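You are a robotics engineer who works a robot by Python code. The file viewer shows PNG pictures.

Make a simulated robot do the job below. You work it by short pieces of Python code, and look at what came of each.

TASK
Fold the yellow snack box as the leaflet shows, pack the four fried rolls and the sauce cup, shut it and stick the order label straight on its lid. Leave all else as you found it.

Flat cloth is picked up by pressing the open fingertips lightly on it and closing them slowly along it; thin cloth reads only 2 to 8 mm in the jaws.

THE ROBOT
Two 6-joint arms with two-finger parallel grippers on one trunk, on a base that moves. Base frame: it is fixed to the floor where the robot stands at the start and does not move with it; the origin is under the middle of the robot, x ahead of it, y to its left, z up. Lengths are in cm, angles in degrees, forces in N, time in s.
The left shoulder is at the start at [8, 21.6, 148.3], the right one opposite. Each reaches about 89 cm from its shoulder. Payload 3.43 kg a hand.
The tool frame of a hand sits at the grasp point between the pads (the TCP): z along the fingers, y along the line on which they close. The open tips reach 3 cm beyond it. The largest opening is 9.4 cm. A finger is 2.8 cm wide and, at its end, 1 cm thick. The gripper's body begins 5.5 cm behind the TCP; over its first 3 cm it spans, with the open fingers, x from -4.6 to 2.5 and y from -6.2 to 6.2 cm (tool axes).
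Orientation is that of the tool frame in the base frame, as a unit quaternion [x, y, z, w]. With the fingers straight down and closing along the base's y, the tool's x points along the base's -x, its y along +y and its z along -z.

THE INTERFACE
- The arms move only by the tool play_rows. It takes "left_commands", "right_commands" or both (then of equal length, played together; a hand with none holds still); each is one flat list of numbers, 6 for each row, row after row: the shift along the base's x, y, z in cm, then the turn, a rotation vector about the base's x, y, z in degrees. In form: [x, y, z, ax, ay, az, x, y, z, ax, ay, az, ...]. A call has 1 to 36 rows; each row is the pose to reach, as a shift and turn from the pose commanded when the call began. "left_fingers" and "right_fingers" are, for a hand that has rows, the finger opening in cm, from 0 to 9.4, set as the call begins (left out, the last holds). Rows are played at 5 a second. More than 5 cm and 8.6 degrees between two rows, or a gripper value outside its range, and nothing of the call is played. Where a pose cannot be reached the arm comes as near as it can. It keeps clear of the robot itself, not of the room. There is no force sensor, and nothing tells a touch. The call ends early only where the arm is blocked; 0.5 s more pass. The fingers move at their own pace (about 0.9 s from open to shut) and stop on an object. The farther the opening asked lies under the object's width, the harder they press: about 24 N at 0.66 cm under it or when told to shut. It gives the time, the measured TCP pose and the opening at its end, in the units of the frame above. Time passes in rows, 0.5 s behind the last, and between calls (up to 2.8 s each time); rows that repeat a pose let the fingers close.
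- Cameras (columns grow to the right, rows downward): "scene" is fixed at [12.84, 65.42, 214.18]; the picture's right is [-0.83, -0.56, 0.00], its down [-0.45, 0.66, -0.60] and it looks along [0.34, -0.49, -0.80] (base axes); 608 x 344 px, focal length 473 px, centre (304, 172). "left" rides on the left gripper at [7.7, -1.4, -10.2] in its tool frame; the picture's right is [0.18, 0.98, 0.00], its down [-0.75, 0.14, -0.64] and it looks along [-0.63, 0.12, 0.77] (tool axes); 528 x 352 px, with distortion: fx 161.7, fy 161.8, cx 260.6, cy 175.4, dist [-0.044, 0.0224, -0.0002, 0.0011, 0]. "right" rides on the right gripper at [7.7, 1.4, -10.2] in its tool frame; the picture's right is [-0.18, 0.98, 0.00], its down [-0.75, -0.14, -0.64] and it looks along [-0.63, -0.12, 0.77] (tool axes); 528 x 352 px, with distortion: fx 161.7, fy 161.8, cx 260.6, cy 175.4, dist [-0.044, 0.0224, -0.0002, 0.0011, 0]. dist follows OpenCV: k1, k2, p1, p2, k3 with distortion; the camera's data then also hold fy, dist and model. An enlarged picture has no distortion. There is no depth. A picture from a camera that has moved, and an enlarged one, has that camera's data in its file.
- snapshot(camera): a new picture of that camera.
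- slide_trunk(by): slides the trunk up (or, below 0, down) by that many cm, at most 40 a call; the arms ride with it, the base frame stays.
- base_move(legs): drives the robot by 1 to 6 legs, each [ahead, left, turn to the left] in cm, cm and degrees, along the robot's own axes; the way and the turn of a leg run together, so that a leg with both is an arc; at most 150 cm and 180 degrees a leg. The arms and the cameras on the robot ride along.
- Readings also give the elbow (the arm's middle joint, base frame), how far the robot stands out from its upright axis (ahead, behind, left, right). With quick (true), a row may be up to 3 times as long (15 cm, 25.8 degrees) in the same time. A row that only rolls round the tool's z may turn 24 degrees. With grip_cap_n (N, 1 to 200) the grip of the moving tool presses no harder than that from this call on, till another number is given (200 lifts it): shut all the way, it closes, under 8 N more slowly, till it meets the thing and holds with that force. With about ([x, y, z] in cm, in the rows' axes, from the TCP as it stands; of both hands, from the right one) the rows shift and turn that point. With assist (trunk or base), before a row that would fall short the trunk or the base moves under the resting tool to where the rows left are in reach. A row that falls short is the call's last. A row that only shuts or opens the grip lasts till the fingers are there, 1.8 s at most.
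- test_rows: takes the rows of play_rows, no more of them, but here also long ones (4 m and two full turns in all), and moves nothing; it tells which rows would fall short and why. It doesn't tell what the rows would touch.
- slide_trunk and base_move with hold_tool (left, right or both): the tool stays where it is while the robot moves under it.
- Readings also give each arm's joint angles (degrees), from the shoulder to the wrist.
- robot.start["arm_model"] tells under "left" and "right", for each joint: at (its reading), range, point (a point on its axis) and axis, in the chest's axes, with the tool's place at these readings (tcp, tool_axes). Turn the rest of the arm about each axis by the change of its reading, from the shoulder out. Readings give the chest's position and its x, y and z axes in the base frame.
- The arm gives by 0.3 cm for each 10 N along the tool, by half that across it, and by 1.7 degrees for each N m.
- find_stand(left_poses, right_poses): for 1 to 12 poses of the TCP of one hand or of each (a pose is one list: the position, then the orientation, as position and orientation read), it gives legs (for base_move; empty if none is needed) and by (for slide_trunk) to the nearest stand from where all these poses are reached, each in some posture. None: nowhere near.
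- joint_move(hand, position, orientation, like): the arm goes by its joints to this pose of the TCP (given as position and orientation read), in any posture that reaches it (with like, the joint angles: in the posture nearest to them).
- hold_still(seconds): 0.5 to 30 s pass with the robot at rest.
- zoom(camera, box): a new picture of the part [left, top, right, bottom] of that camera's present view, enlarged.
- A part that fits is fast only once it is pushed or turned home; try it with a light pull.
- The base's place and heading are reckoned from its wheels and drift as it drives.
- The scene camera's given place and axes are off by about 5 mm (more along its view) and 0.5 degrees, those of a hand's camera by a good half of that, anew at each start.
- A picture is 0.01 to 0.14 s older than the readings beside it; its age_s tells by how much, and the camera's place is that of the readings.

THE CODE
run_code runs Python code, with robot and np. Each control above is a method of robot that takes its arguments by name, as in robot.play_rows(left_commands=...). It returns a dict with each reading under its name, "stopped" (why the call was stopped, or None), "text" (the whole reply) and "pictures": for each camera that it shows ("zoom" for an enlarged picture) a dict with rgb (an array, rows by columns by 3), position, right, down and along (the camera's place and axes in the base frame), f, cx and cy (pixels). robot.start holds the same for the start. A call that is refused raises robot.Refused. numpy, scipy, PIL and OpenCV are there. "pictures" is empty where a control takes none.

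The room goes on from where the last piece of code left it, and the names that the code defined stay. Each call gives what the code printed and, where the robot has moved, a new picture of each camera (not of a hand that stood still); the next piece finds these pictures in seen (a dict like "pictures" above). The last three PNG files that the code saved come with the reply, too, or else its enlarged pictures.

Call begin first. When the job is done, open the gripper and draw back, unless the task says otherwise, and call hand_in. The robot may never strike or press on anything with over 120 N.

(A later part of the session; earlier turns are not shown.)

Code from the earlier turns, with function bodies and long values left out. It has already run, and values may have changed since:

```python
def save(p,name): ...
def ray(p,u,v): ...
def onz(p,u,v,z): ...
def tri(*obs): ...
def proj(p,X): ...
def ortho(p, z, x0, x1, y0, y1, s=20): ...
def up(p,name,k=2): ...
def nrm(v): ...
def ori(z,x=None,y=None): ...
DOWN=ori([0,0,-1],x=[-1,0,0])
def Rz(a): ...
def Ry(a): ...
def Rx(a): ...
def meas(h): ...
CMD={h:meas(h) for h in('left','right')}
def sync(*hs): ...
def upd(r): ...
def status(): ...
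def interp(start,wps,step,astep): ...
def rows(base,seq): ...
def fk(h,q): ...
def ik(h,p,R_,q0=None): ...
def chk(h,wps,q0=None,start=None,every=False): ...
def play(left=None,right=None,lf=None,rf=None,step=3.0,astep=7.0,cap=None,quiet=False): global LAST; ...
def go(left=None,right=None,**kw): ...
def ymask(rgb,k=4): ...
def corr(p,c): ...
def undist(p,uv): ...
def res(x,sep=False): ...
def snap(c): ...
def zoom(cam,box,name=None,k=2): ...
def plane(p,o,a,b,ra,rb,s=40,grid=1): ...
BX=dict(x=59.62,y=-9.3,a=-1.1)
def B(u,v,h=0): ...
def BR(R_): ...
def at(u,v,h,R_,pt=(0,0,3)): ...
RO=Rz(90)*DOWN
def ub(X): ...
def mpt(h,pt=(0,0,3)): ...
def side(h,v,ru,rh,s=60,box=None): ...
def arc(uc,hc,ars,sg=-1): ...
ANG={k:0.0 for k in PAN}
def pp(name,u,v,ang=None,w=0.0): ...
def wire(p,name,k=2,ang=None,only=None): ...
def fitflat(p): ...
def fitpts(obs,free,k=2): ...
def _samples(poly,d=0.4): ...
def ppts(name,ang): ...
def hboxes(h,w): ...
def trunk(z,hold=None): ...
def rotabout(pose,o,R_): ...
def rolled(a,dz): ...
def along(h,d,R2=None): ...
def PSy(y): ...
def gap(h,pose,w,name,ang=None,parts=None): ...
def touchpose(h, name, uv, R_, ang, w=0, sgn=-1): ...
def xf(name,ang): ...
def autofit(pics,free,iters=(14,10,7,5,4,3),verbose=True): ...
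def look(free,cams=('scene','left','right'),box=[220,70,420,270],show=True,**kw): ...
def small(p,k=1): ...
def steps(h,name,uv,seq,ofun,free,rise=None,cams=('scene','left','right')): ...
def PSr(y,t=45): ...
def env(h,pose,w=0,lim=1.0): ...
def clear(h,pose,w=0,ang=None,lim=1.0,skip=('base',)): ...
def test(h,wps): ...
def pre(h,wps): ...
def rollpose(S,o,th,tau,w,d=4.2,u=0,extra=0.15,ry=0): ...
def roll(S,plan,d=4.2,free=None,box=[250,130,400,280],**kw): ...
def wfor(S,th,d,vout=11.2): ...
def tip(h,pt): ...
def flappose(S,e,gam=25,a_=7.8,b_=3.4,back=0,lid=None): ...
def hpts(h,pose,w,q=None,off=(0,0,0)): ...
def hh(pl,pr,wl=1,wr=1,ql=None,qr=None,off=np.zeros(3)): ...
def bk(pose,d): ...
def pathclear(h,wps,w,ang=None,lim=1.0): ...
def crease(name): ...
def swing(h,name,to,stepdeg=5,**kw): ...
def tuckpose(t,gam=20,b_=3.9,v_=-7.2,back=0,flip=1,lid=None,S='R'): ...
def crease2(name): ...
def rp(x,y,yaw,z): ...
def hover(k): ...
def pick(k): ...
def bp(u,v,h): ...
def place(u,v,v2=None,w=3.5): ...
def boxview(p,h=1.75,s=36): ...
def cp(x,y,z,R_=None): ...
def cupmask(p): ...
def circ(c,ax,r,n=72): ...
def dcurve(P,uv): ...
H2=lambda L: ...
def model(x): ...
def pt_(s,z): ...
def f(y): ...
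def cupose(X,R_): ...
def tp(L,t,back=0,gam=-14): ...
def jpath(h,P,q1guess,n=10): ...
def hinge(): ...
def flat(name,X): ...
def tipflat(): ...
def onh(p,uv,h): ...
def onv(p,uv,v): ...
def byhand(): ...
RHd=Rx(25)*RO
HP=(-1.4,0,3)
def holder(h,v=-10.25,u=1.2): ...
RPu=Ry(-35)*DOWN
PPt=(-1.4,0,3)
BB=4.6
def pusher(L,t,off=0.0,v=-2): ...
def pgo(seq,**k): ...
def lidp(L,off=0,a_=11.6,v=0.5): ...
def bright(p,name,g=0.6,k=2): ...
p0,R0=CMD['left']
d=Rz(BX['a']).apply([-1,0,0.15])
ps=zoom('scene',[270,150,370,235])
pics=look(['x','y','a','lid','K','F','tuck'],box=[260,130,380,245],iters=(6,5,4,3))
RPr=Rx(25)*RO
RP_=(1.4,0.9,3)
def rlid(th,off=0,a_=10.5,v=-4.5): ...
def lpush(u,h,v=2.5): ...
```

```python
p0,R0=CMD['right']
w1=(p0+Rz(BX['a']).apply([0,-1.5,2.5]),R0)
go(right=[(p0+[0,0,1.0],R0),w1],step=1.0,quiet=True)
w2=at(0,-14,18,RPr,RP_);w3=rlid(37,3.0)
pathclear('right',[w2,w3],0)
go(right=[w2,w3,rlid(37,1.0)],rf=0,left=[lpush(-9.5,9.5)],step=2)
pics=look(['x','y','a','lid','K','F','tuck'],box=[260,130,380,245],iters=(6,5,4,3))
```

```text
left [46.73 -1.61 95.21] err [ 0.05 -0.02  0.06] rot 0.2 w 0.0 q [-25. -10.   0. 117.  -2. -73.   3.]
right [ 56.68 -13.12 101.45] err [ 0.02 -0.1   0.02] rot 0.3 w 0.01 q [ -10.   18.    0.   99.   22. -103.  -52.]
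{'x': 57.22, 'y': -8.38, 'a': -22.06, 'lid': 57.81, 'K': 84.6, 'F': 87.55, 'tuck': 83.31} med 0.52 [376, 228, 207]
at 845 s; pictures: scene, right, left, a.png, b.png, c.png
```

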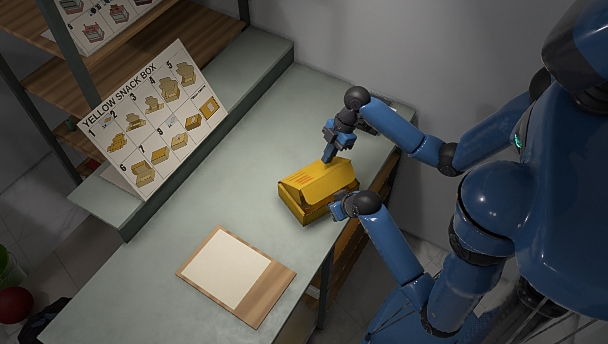

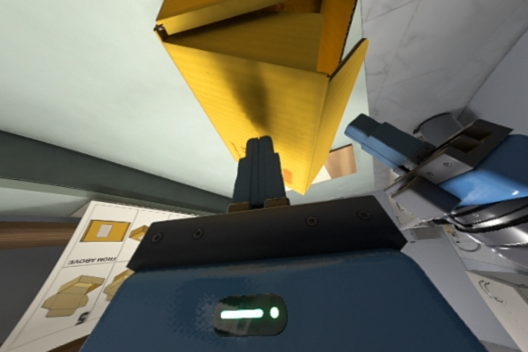

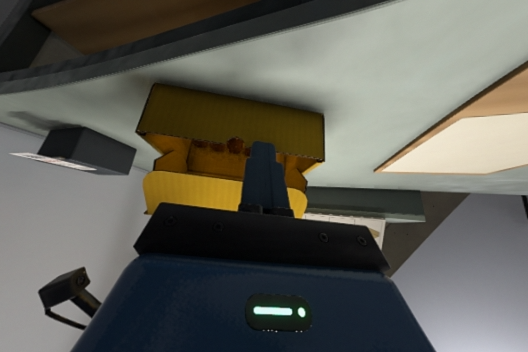

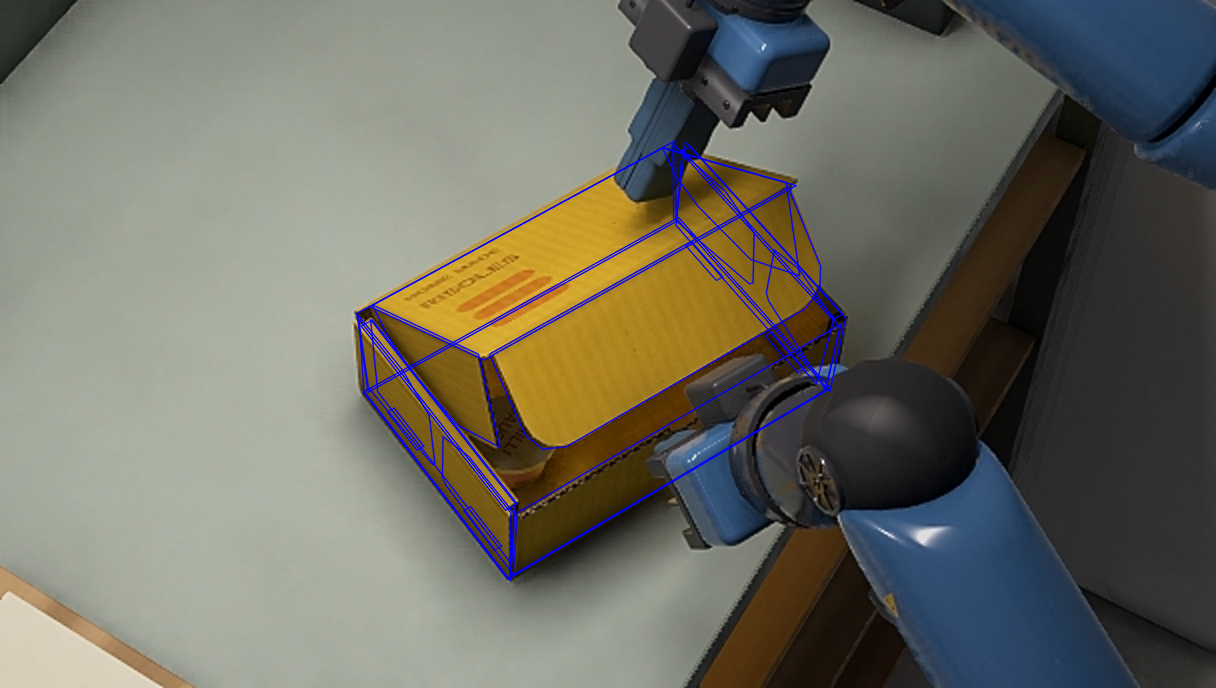

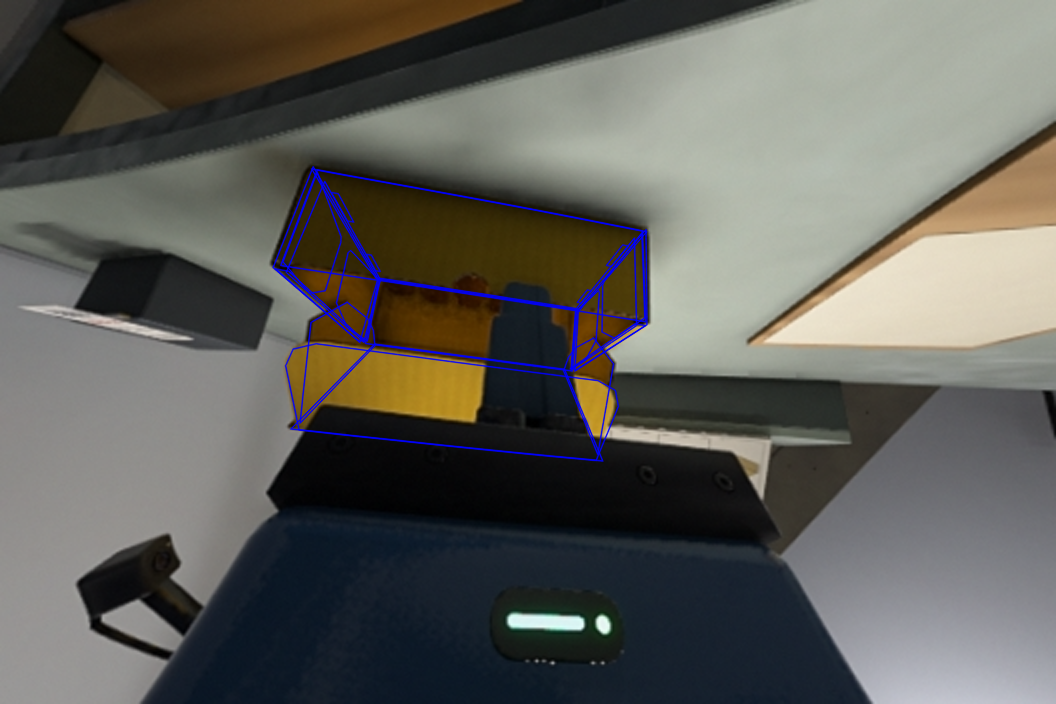

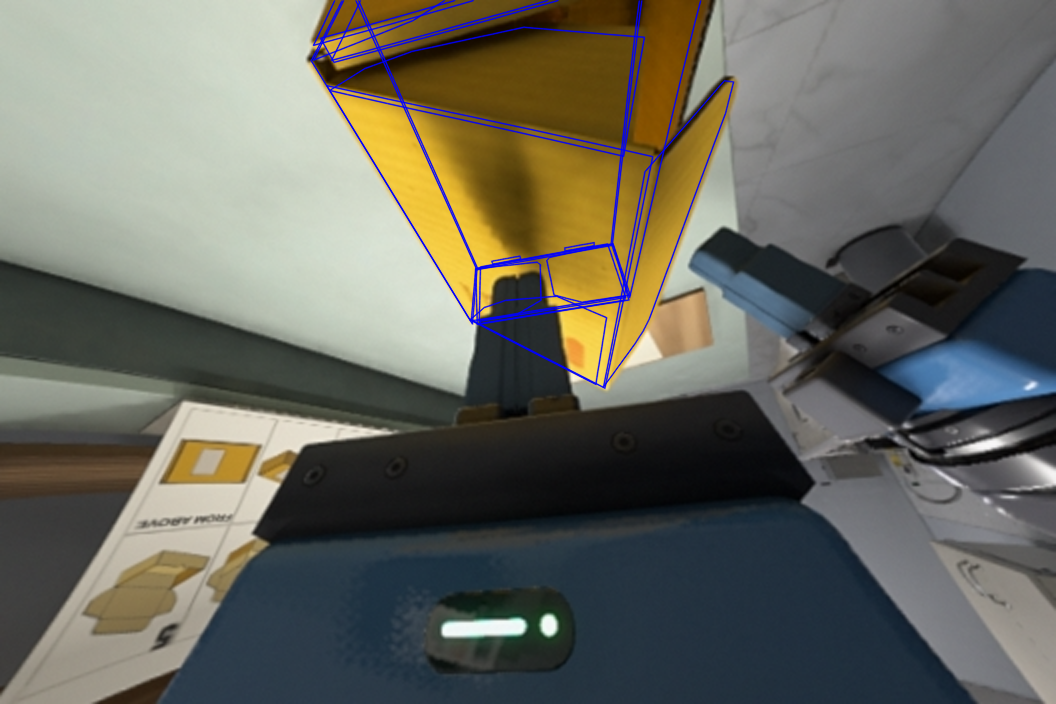

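```python
TH=180-ANG['K']-ANG['lid'];print(TH)
RU=Ry(-72)*DOWN;UP_=(-1.4,0,1.6)
def under(t,off=0,v=0.5): return at(*pp('tuck',34,v,{**ANG,'tuck':t},0.13+off),RU,UP_)
e=pp('tuck',34,0.5,None,0.13);print(e)
w0=at(e[0]-3.2,0.5,e[2]+0.55,RU,UP_);w1=at(e[0],0.5,e[2]-0.4,RU,UP_)
pathclear('left',[w0,w1],0)
print(pre('left',[w0,w1,under(60),under(27)]),hh(under(27),rlid(TH),0,0))
go(left=[w0,w1],right=[rlid(TH,0.0)],step=1.2)
print(tip('left',(1.4,0,3)),tip('left',(-1.4,0,3)))
pics=look(None,box=[260,130,380,245])
```

```text
37.590598952037894
[-7.47  0.5  10.9 ]
left [46.7  -3.57 94.3 ] ['tip+/tuck 0.7', 'tip-/tuck 0.7']
left [47.69 -3.97 93.98] ['tip+/tuck 0.4', 'tip-/tuck 0.4']
left [48.68 -4.38 93.67] ['tip+/F 0.6', 'tip+/tuck 0.3', 'tip-/F 0.6', 'tip-/tuck 0.3']
[] [np.float64(7.6)]
left [48.88 -4.3  93.72] err [0.2  0.08 0.05] rot 0.3 w 0.0 q [-29. -17.   0. 102. -27. -15.  28.]
right [ 55.96 -12.86 100.74] err [ 0.05 -0.16  0.  ] rot 0.4 w 0.01 q [ -10.   16.    0.  100.   21. -102.  -51.]
[-6.85  0.66  7.46] [-5.98  0.66 10.12]
at 847 s; pictures: scene, right, left, a.png, b.png, c.png
```

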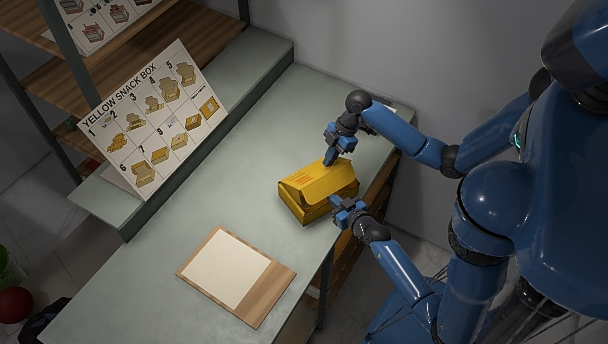

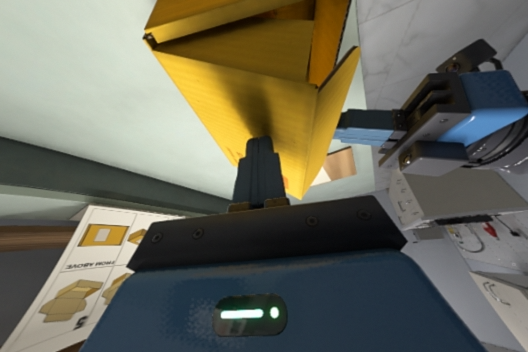

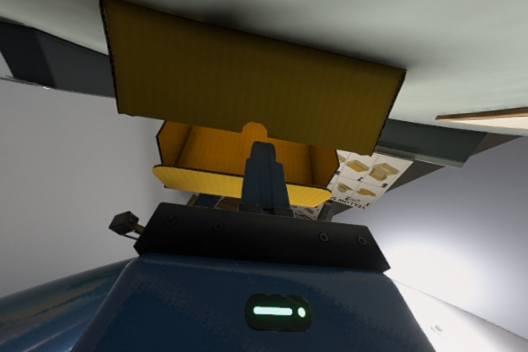

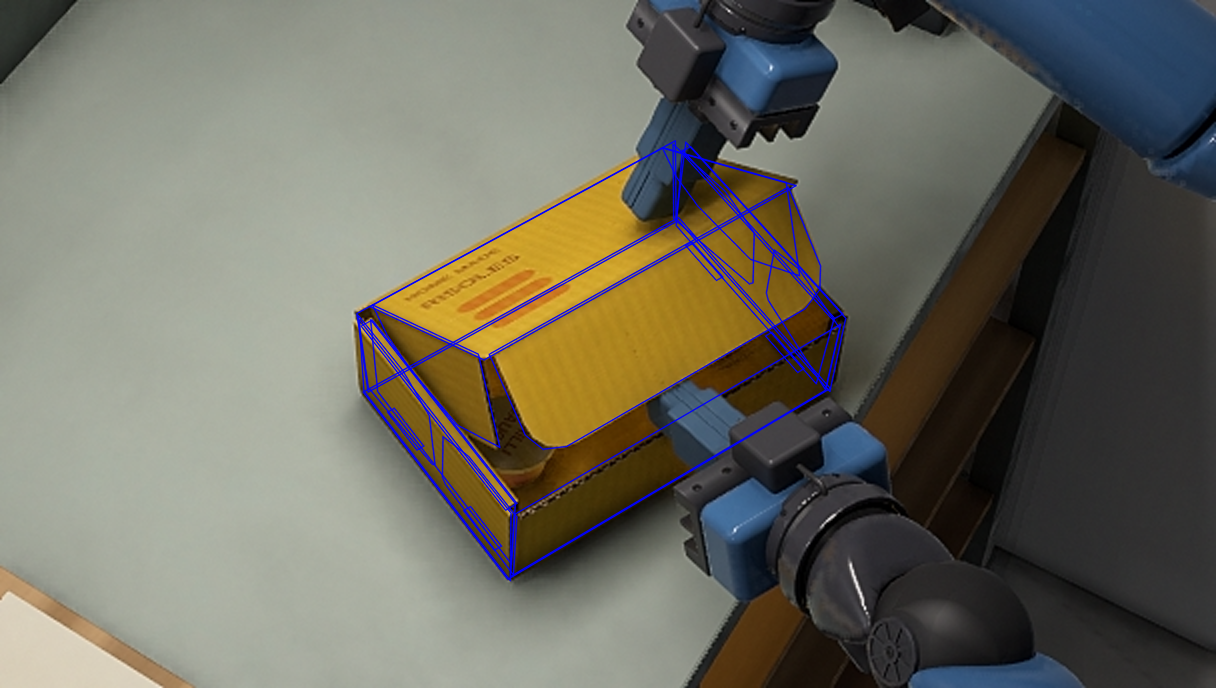

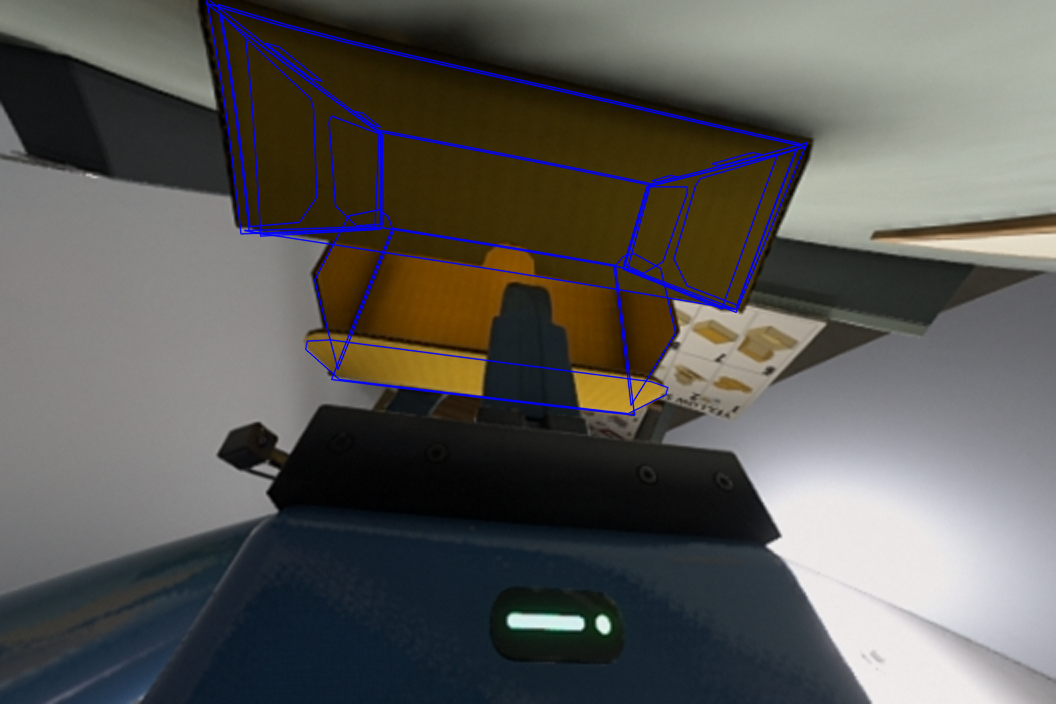

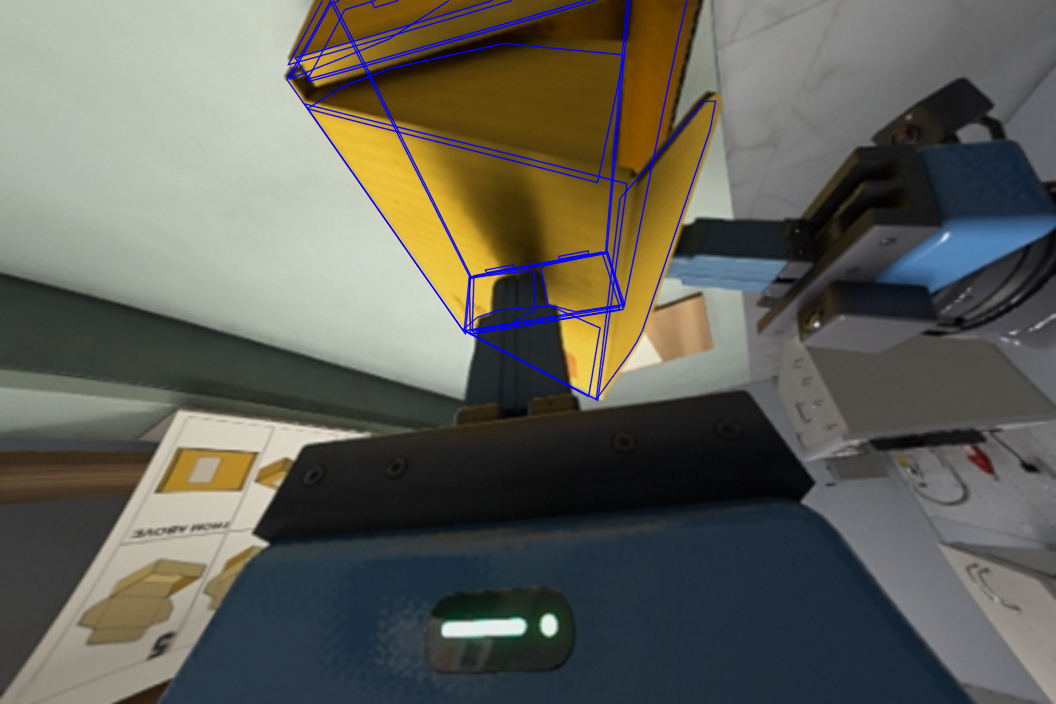

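```python
go(left=[under(t) for t in (83,75,67,59,52)],step=0.6)
ANG['tuck']=54
pics=look(['x','y','a','lid','K','F','tuck'],box=[260,130,380,245],iters=(6,5,4,3))
```

```text
left [47.27 -3.61 96.81] err [ 0.19  0.12 -0.1 ] rot 0.2 w 0.0 q [-29. -20.   0. 110. -22. -20.  23.]
right [ 56.07 -12.79 100.87] err [ 0.16 -0.09  0.13] rot 0.4 w 0.01 q [ -10.   17.    0.  100.   21. -102.  -51.]
{'x': 57.11, 'y': -8.34, 'a': -22.24, 'lid': 56.7, 'K': 84.61, 'F': 86.52, 'tuck': 52.97} med 0.80 [350, 281, 199]
at 850 s; pictures: scene, left, a.png, b.png, c.png
```

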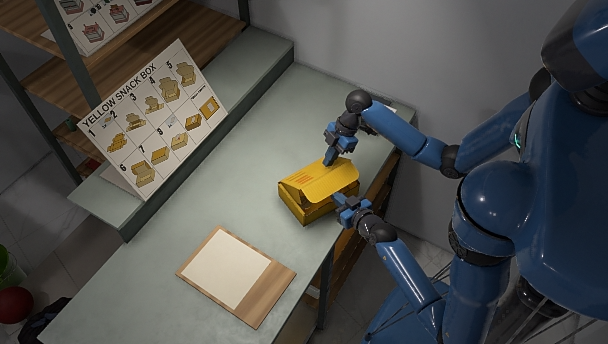

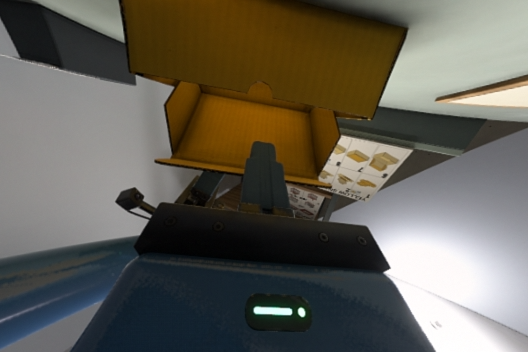

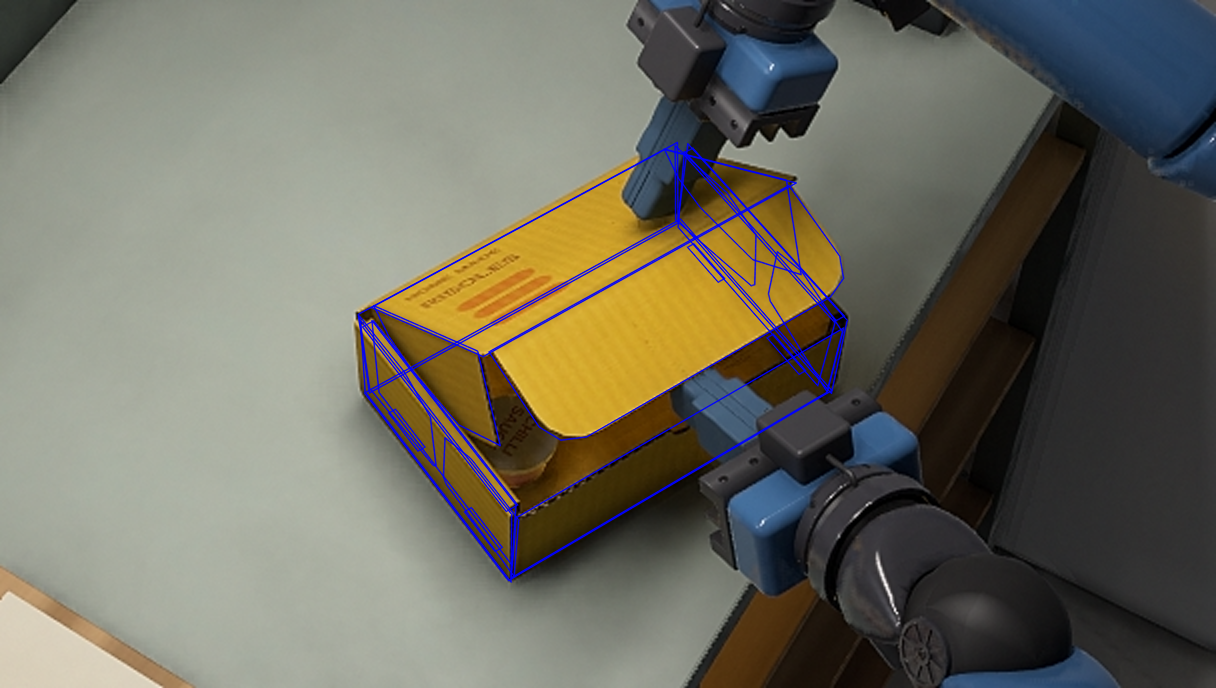

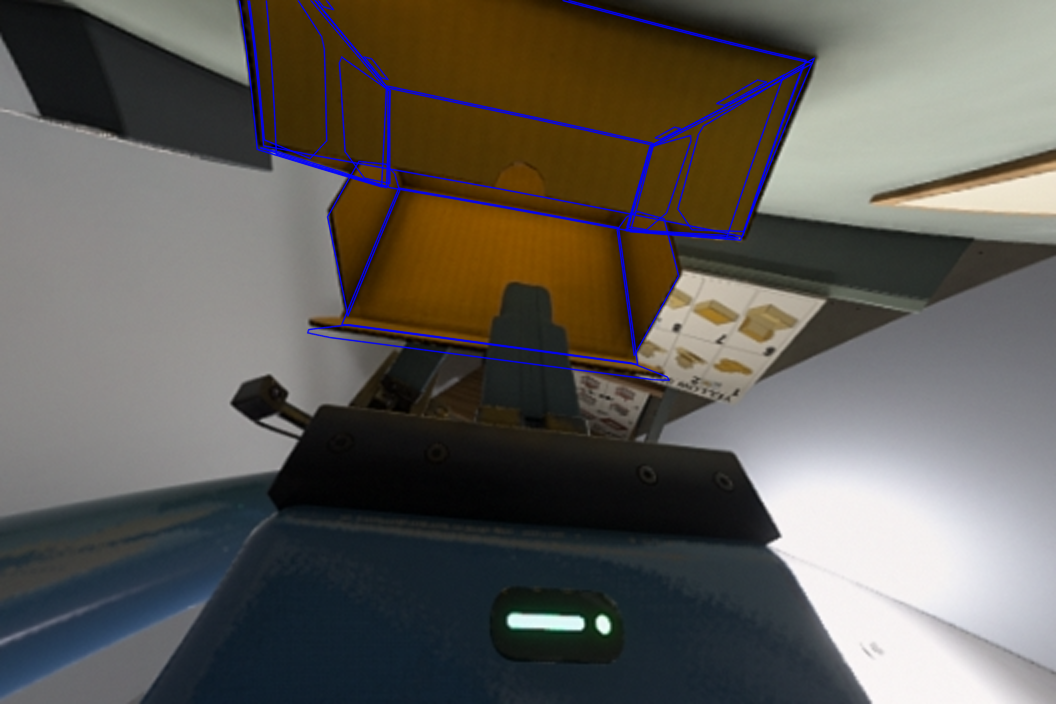

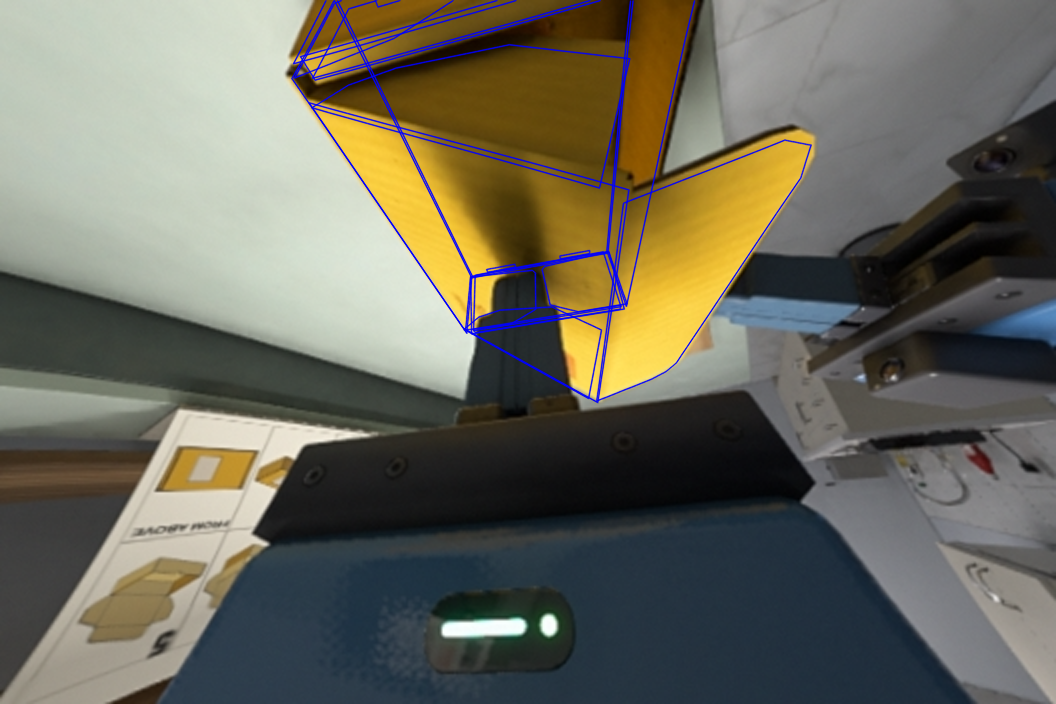

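```python
ANG['lid']=57.8
go(left=[under(t) for t in (45,37,28,28,28)],step=0.6)
go(left=[under(t) for t in (37,45,52,59,67,75)],step=0.8)
ANG['tuck']=60
pics=look(['x','y','a','lid','K','F','tuck'],box=[260,130,380,245],iters=(10,8,6,5,4,3))
```

```text
left [47.01 -3.42 99.62] err [0.18 0.17 0.16] rot 0.3 w 0.0 q [-29. -21.   0. 116. -18. -24.  19.]
right [ 56.07 -12.79 100.86] err [ 0.16 -0.09  0.12] rot 0.4 w 0.01 q [ -10.   17.    0.  100.   21. -102.  -51.]
left [48.23 -4.07 94.78] err [0.22 0.01 0.06] rot 0.3 w 0.0 q [-29. -18.   0. 105. -25. -16.  26.]
right [ 55.95 -12.86 100.71] err [ 0.04 -0.16 -0.03] rot 0.4 w 0.01 q [ -10.   16.    0.  100.   21. -102.  -51.]
{'x': 57.12, 'y': -8.32, 'a': -22.09, 'lid': 59.84, 'K': 83.66, 'F': 87.99, 'tuck': 40.09} med 0.75 [351, 213, 218]
at 854 s; pictures: scene, left, a.png, b.png, c.png
```

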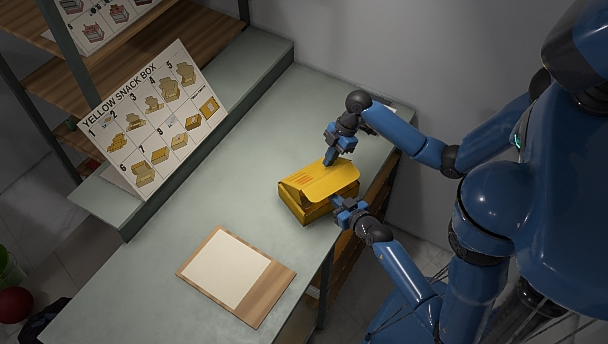

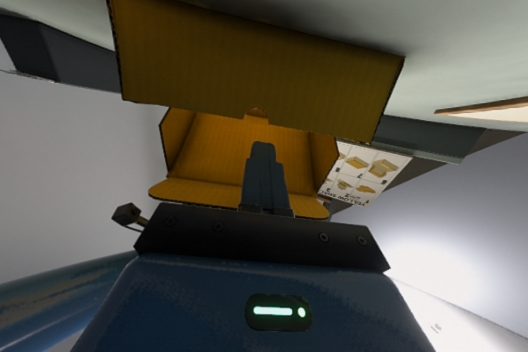

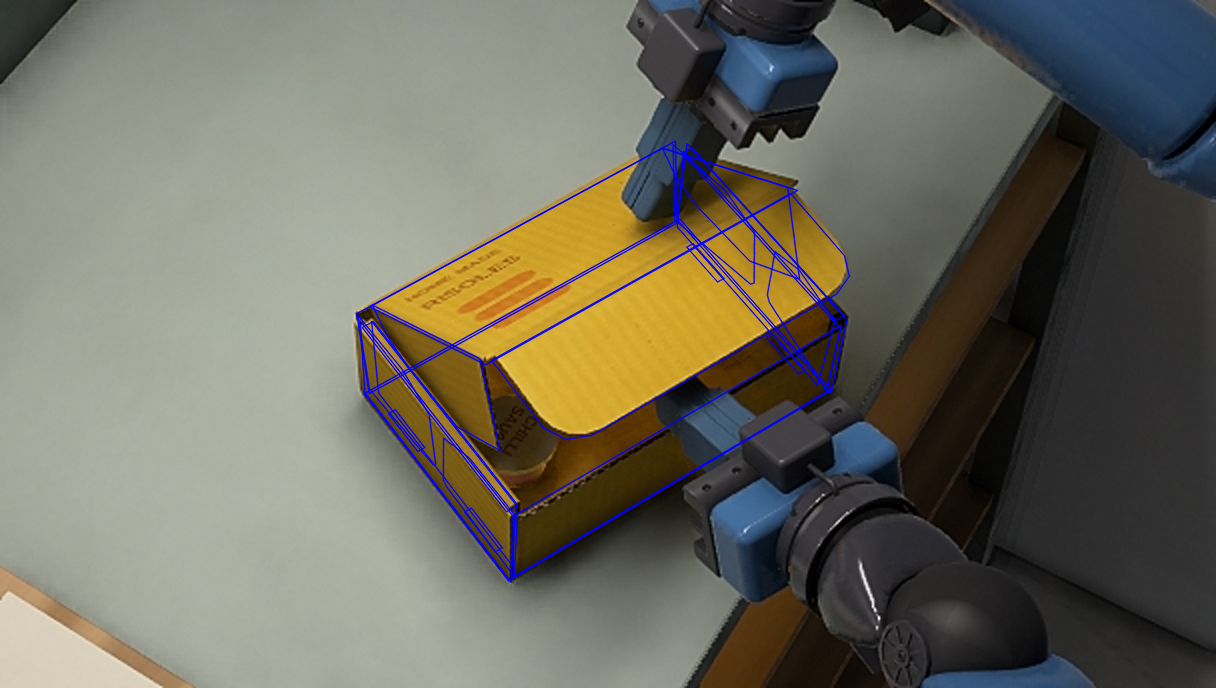

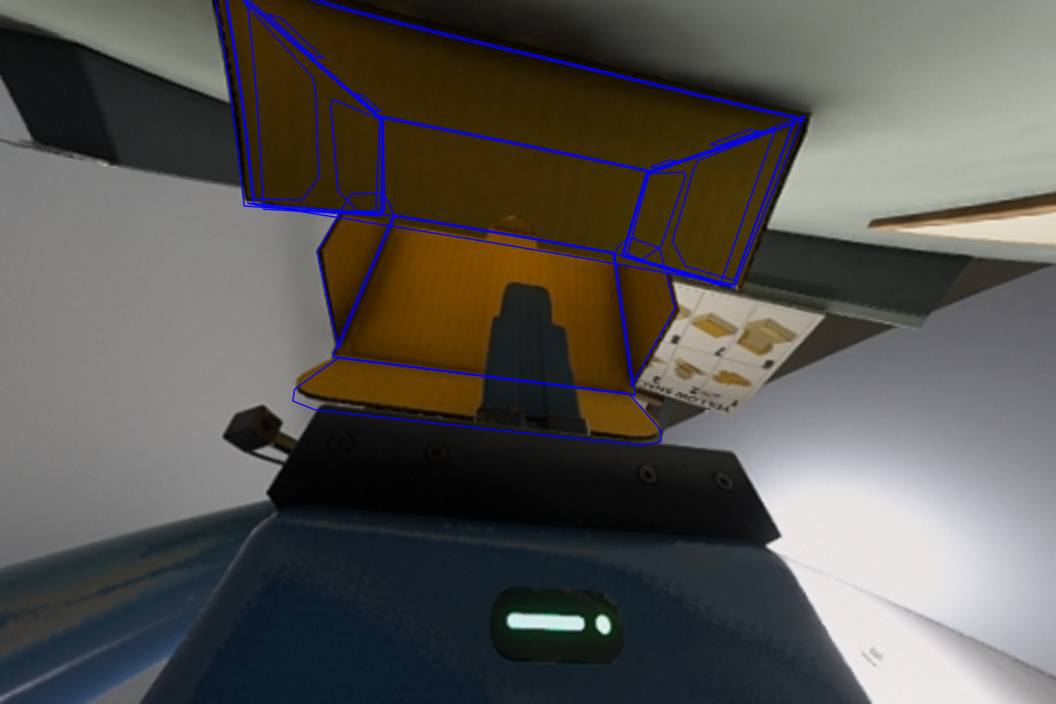

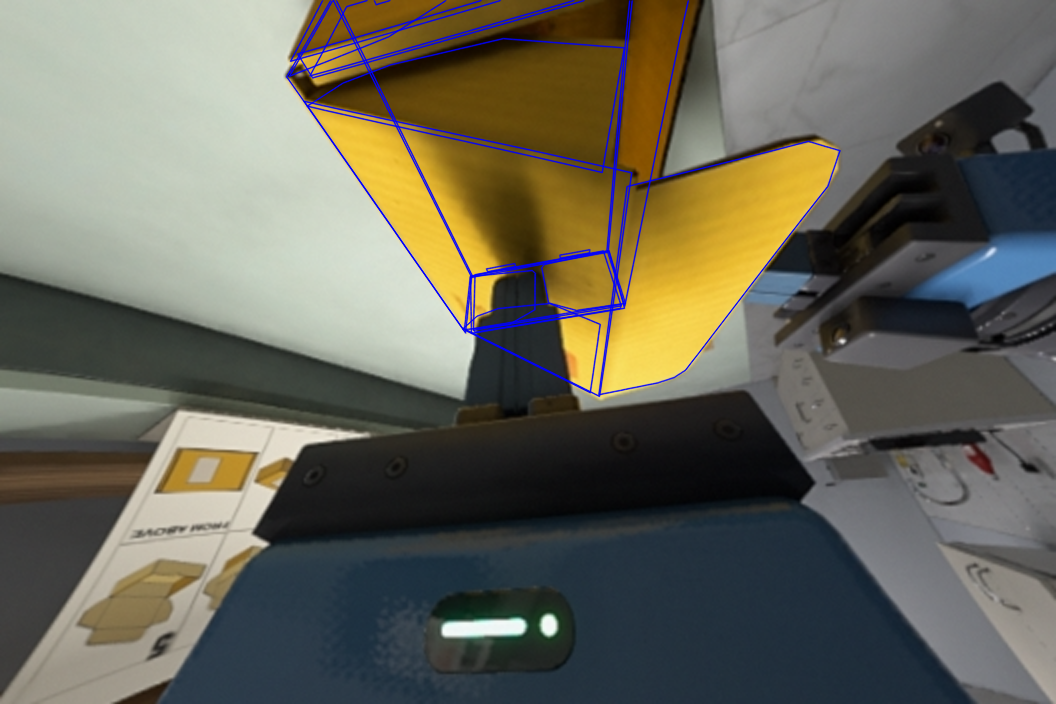

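```python
ANG.update(tuck=43,K=84.0,lid=59);BX.update(x=57.15,y=-8.35,a=-22.0)
V0=-1.5
def edge(th,t): return pp('tuck',33.95,V0,{**ANG,'lid':180-ANG['K']-th,'tuck':t},-0.1)
def lend(th,t,off=0,xc=0.3): return at(*edge(th,t),RU,(xc,0,3+off))
e=edge(37,43);print(e,edge(32,43))
p0,R0=CMD['left']
w0=(p0+Rz(BX['a']).apply([-5.5,0,0]),R0)
w1=lend(32,43,1.5)
pathclear('left',[w0,w1],0)
go(left=[w0,w1],right=[rlid(37,1.0),rlid(37,0.8,6.5,V0),rlid(37,0,6.5,V0)],step=1.5,quiet=True)
go(right=[rlid(32,0,6.5,V0)],step=0.4)
ANG['lid']=180-84-32
pics=look(['x','y','a','lid','K','F','tuck'],box=[260,130,380,245],iters=(6,5,4,3))
```

```text
[-9.36 -1.5  14.74] [-9.98 -1.5  13.21]
left [43.5  -4.45 98.87] err [ 0.05 -0.02 -0.02] rot 0.2 w 0.0 q [-37. -25.   0. 117. -35. -25.  37.]
right [ 59.64 -11.03  97.73] err [ 0.02 -0.06 -0.05] rot 0.5 w 0.01 q [-11.  21.   0.  87.  20. -94. -53.]
{'x': 57.13, 'y': -8.31, 'a': -21.88, 'lid': 63.65, 'K': 84.15, 'F': 88.34, 'tuck': 43.34} med 0.72 [343, 324, 80]
at 856 s; pictures: scene, right, left, a.png, b.png, c.png
```

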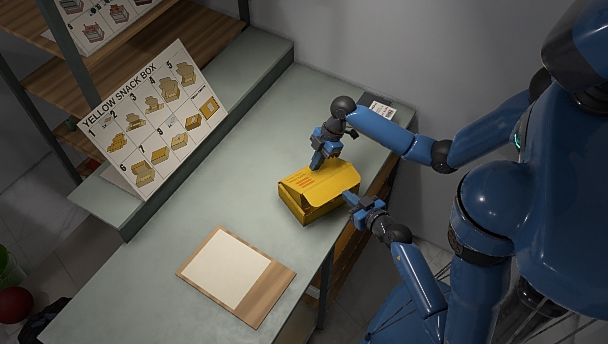

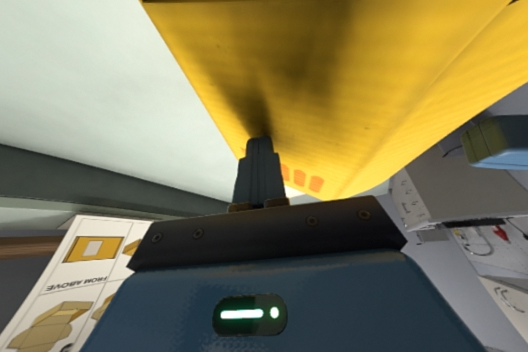

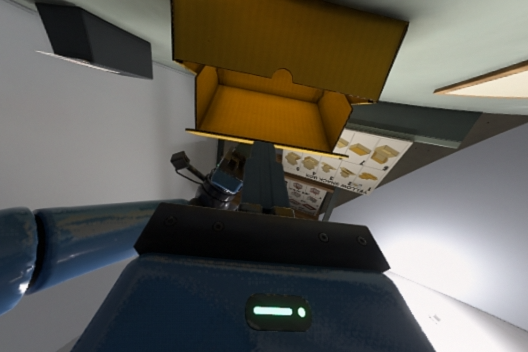

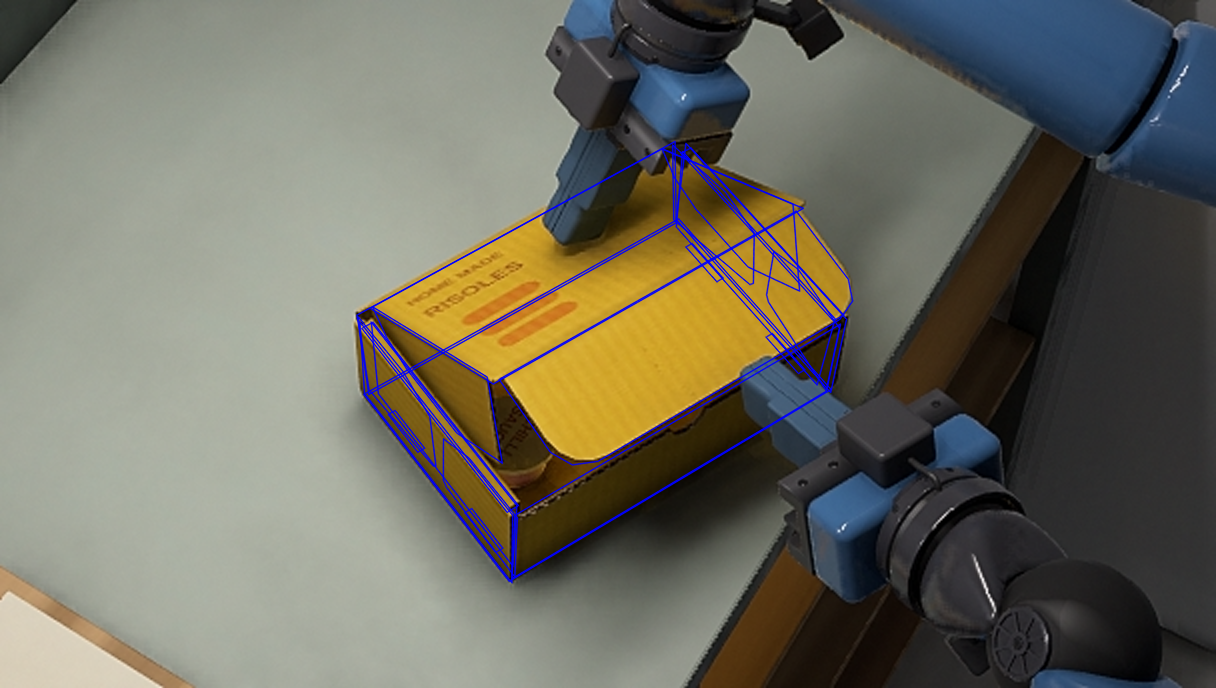

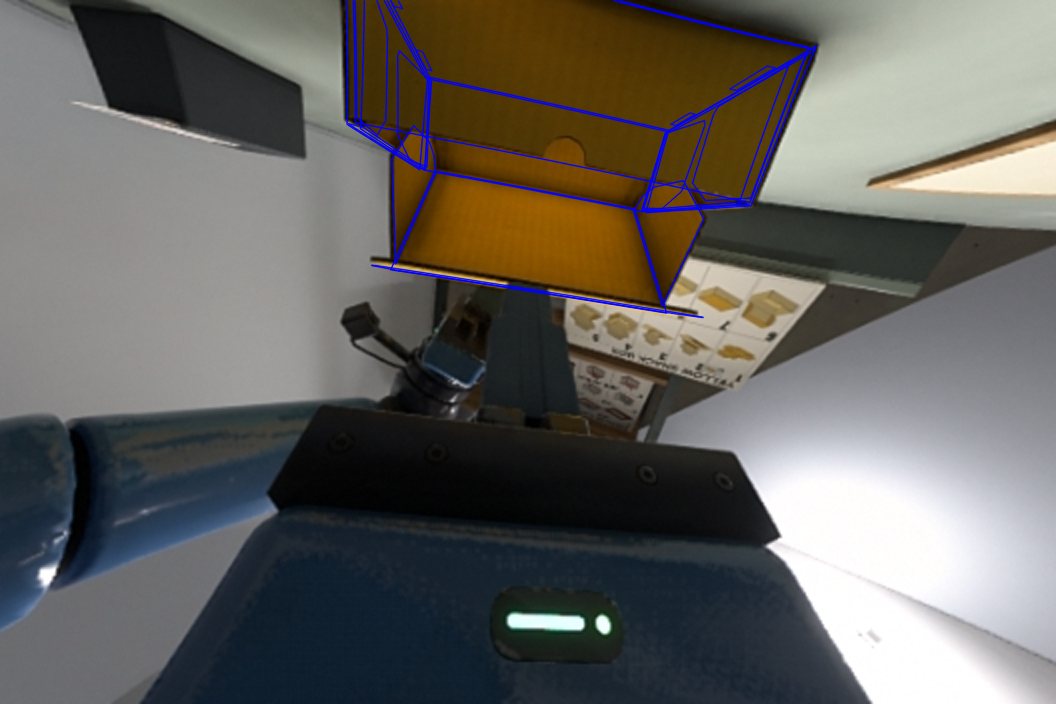

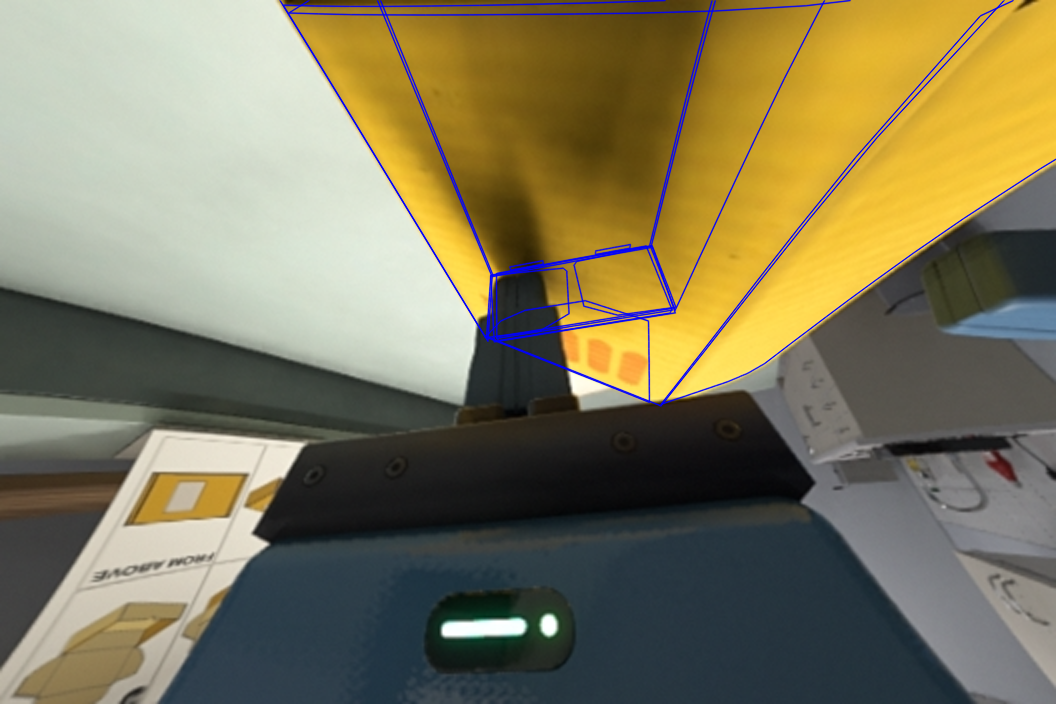

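```python
go(left=[lend(32,44,0.5,0.0)]+[lend(32,t,0,0.0) for t in (44,51,58,65,72)],step=0.5)
ANG['tuck']=72
pics=look(['x','y','a','lid','K','F','tuck'],box=[260,130,380,245],iters=(8,6,5,4,3))
print(edge(180-ANG['K']-ANG['lid'],ANG['tuck']),tip('left',(0,0,3)))
```

```text
left [45.99 -5.33 95.41] err [0.17 0.06 0.05] rot 0.2 w 0.0 q [-35. -20.   0. 108. -39. -20.  41.]
right [ 59.64 -11.    97.77] err [ 0.02 -0.03 -0.01] rot 0.4 w 0.01 q [-11.  21.   0.  87.  20. -94. -53.]
{'x': 57.18, 'y': -8.33, 'a': -22.02, 'lid': 61.96, 'K': 85.13, 'F': 88.16, 'tuck': 72.87} med 0.74 [362, 242, 120]
[-8.73 -1.5  10.64] [-8.65 -1.41 10.47]
at 859 s; pictures: scene, left, a.png, b.png, c.png
```

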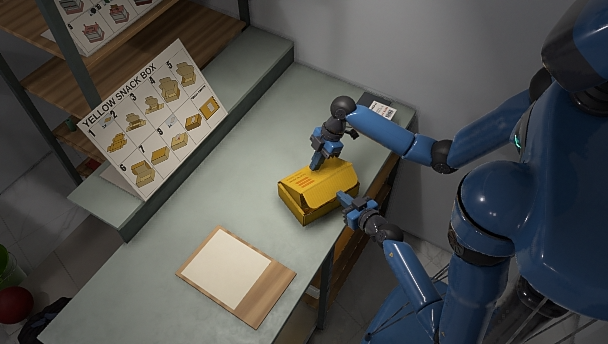

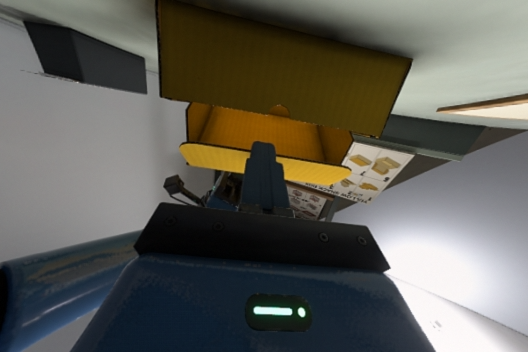

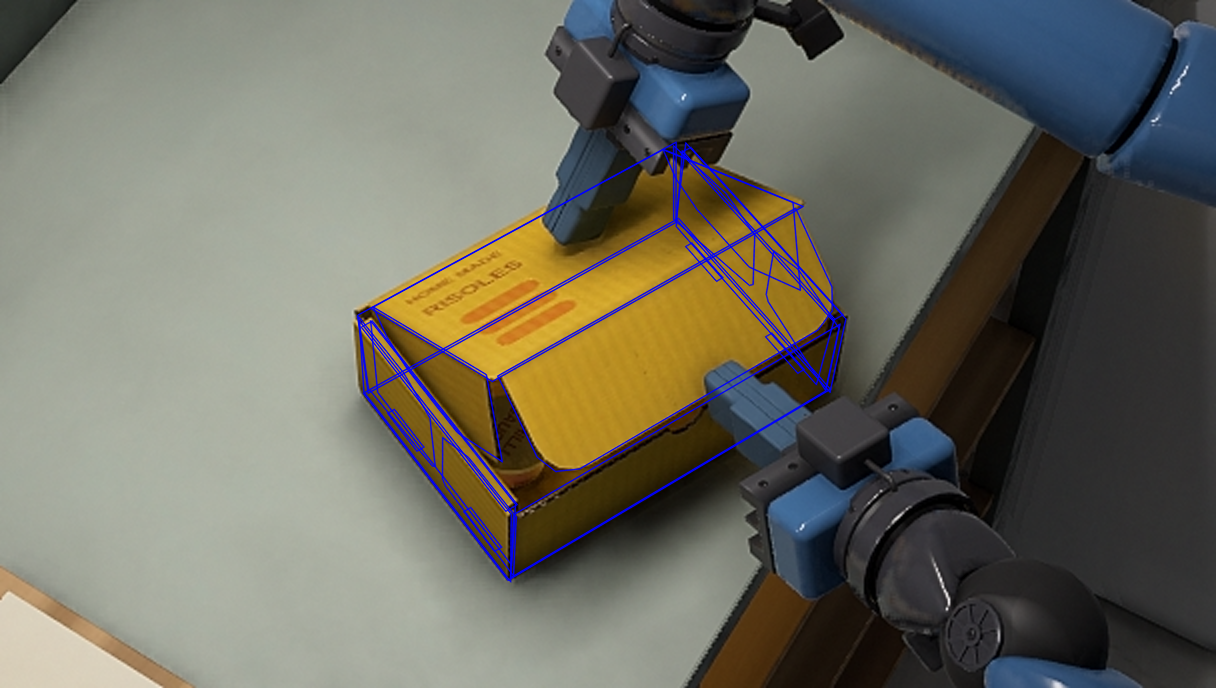

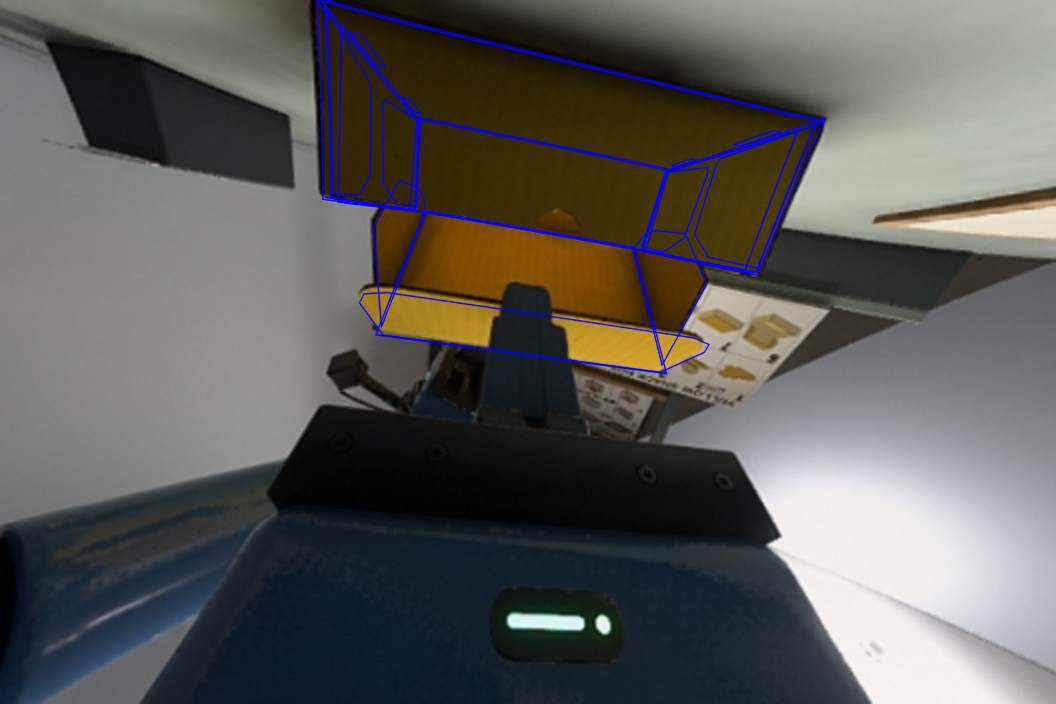

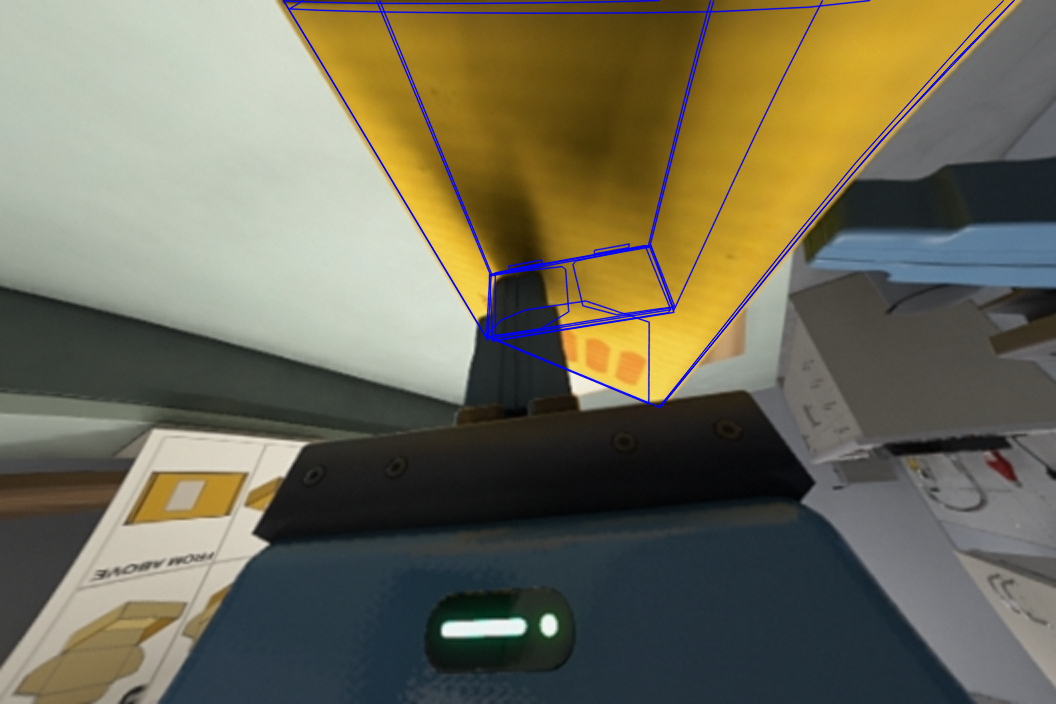

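```python
ANG['K']=84.3
go(left=[lend(32,t,0,0.0) for t in (79,86)],step=0.5,quiet=True)
c0=edge(32,86);c1=np.array([-6.3,V0,8.6])
Ls=[at(*(c0+(c1-c0)*s),RU,(0,0,3)) for s in (0.25,0.5,0.75,1,1,1,1,1,1,1,1)]
Rs=[rlid(th,0,6.5,V0) for th in (31.5,30.8,30,29,27.5,26,24.5,23,21.5,20,18.5)]
kw=dict(left_commands=rows(CMD['left'],Ls),right_commands=rows(CMD['right'],Rs))
r=robot.play_rows(**kw);upd(r);CMD['left']=Ls[-1];CMD['right']=Rs[-1];print(r['stopped']);status()
ANG['tuck']=92;ANG['lid']=180-84.3-19
pics=look(['x','y','a','lid','K','F','tuck'],box=[260,130,380,245],iters=(8,6,5,4,3),show=False)
for p,n in zip(pics,'abc'): bright(p,n+'.png',0.7)
print(edge(180-ANG['K']-ANG['lid'],ANG['tuck']),tip('left',(0,0,3)))
```

```text
None
left [48.22 -6.21 93.79] err [0.08 0.08 0.26] rot 0.3 w 0.0 q [-34. -16.   0. 101. -40. -18.  42.]
right [ 59.08 -10.7   96.45] err [ 0.09 -0.02  0.04] rot 0.3 w 0.01 q [-12.  20.   0.  87.  20. -92. -53.]
{'x': 57.28, 'y': -8.36, 'a': -22.09, 'lid': 74.1, 'K': 84.79, 'F': 89.08, 'tuck': 92.93} med 0.52 [369, 124, 80]
[-7.24 -1.5   6.16] [-6.35 -1.4   8.85]
at 863 s; pictures: scene, right, left, a.png, b.png, c.png
```

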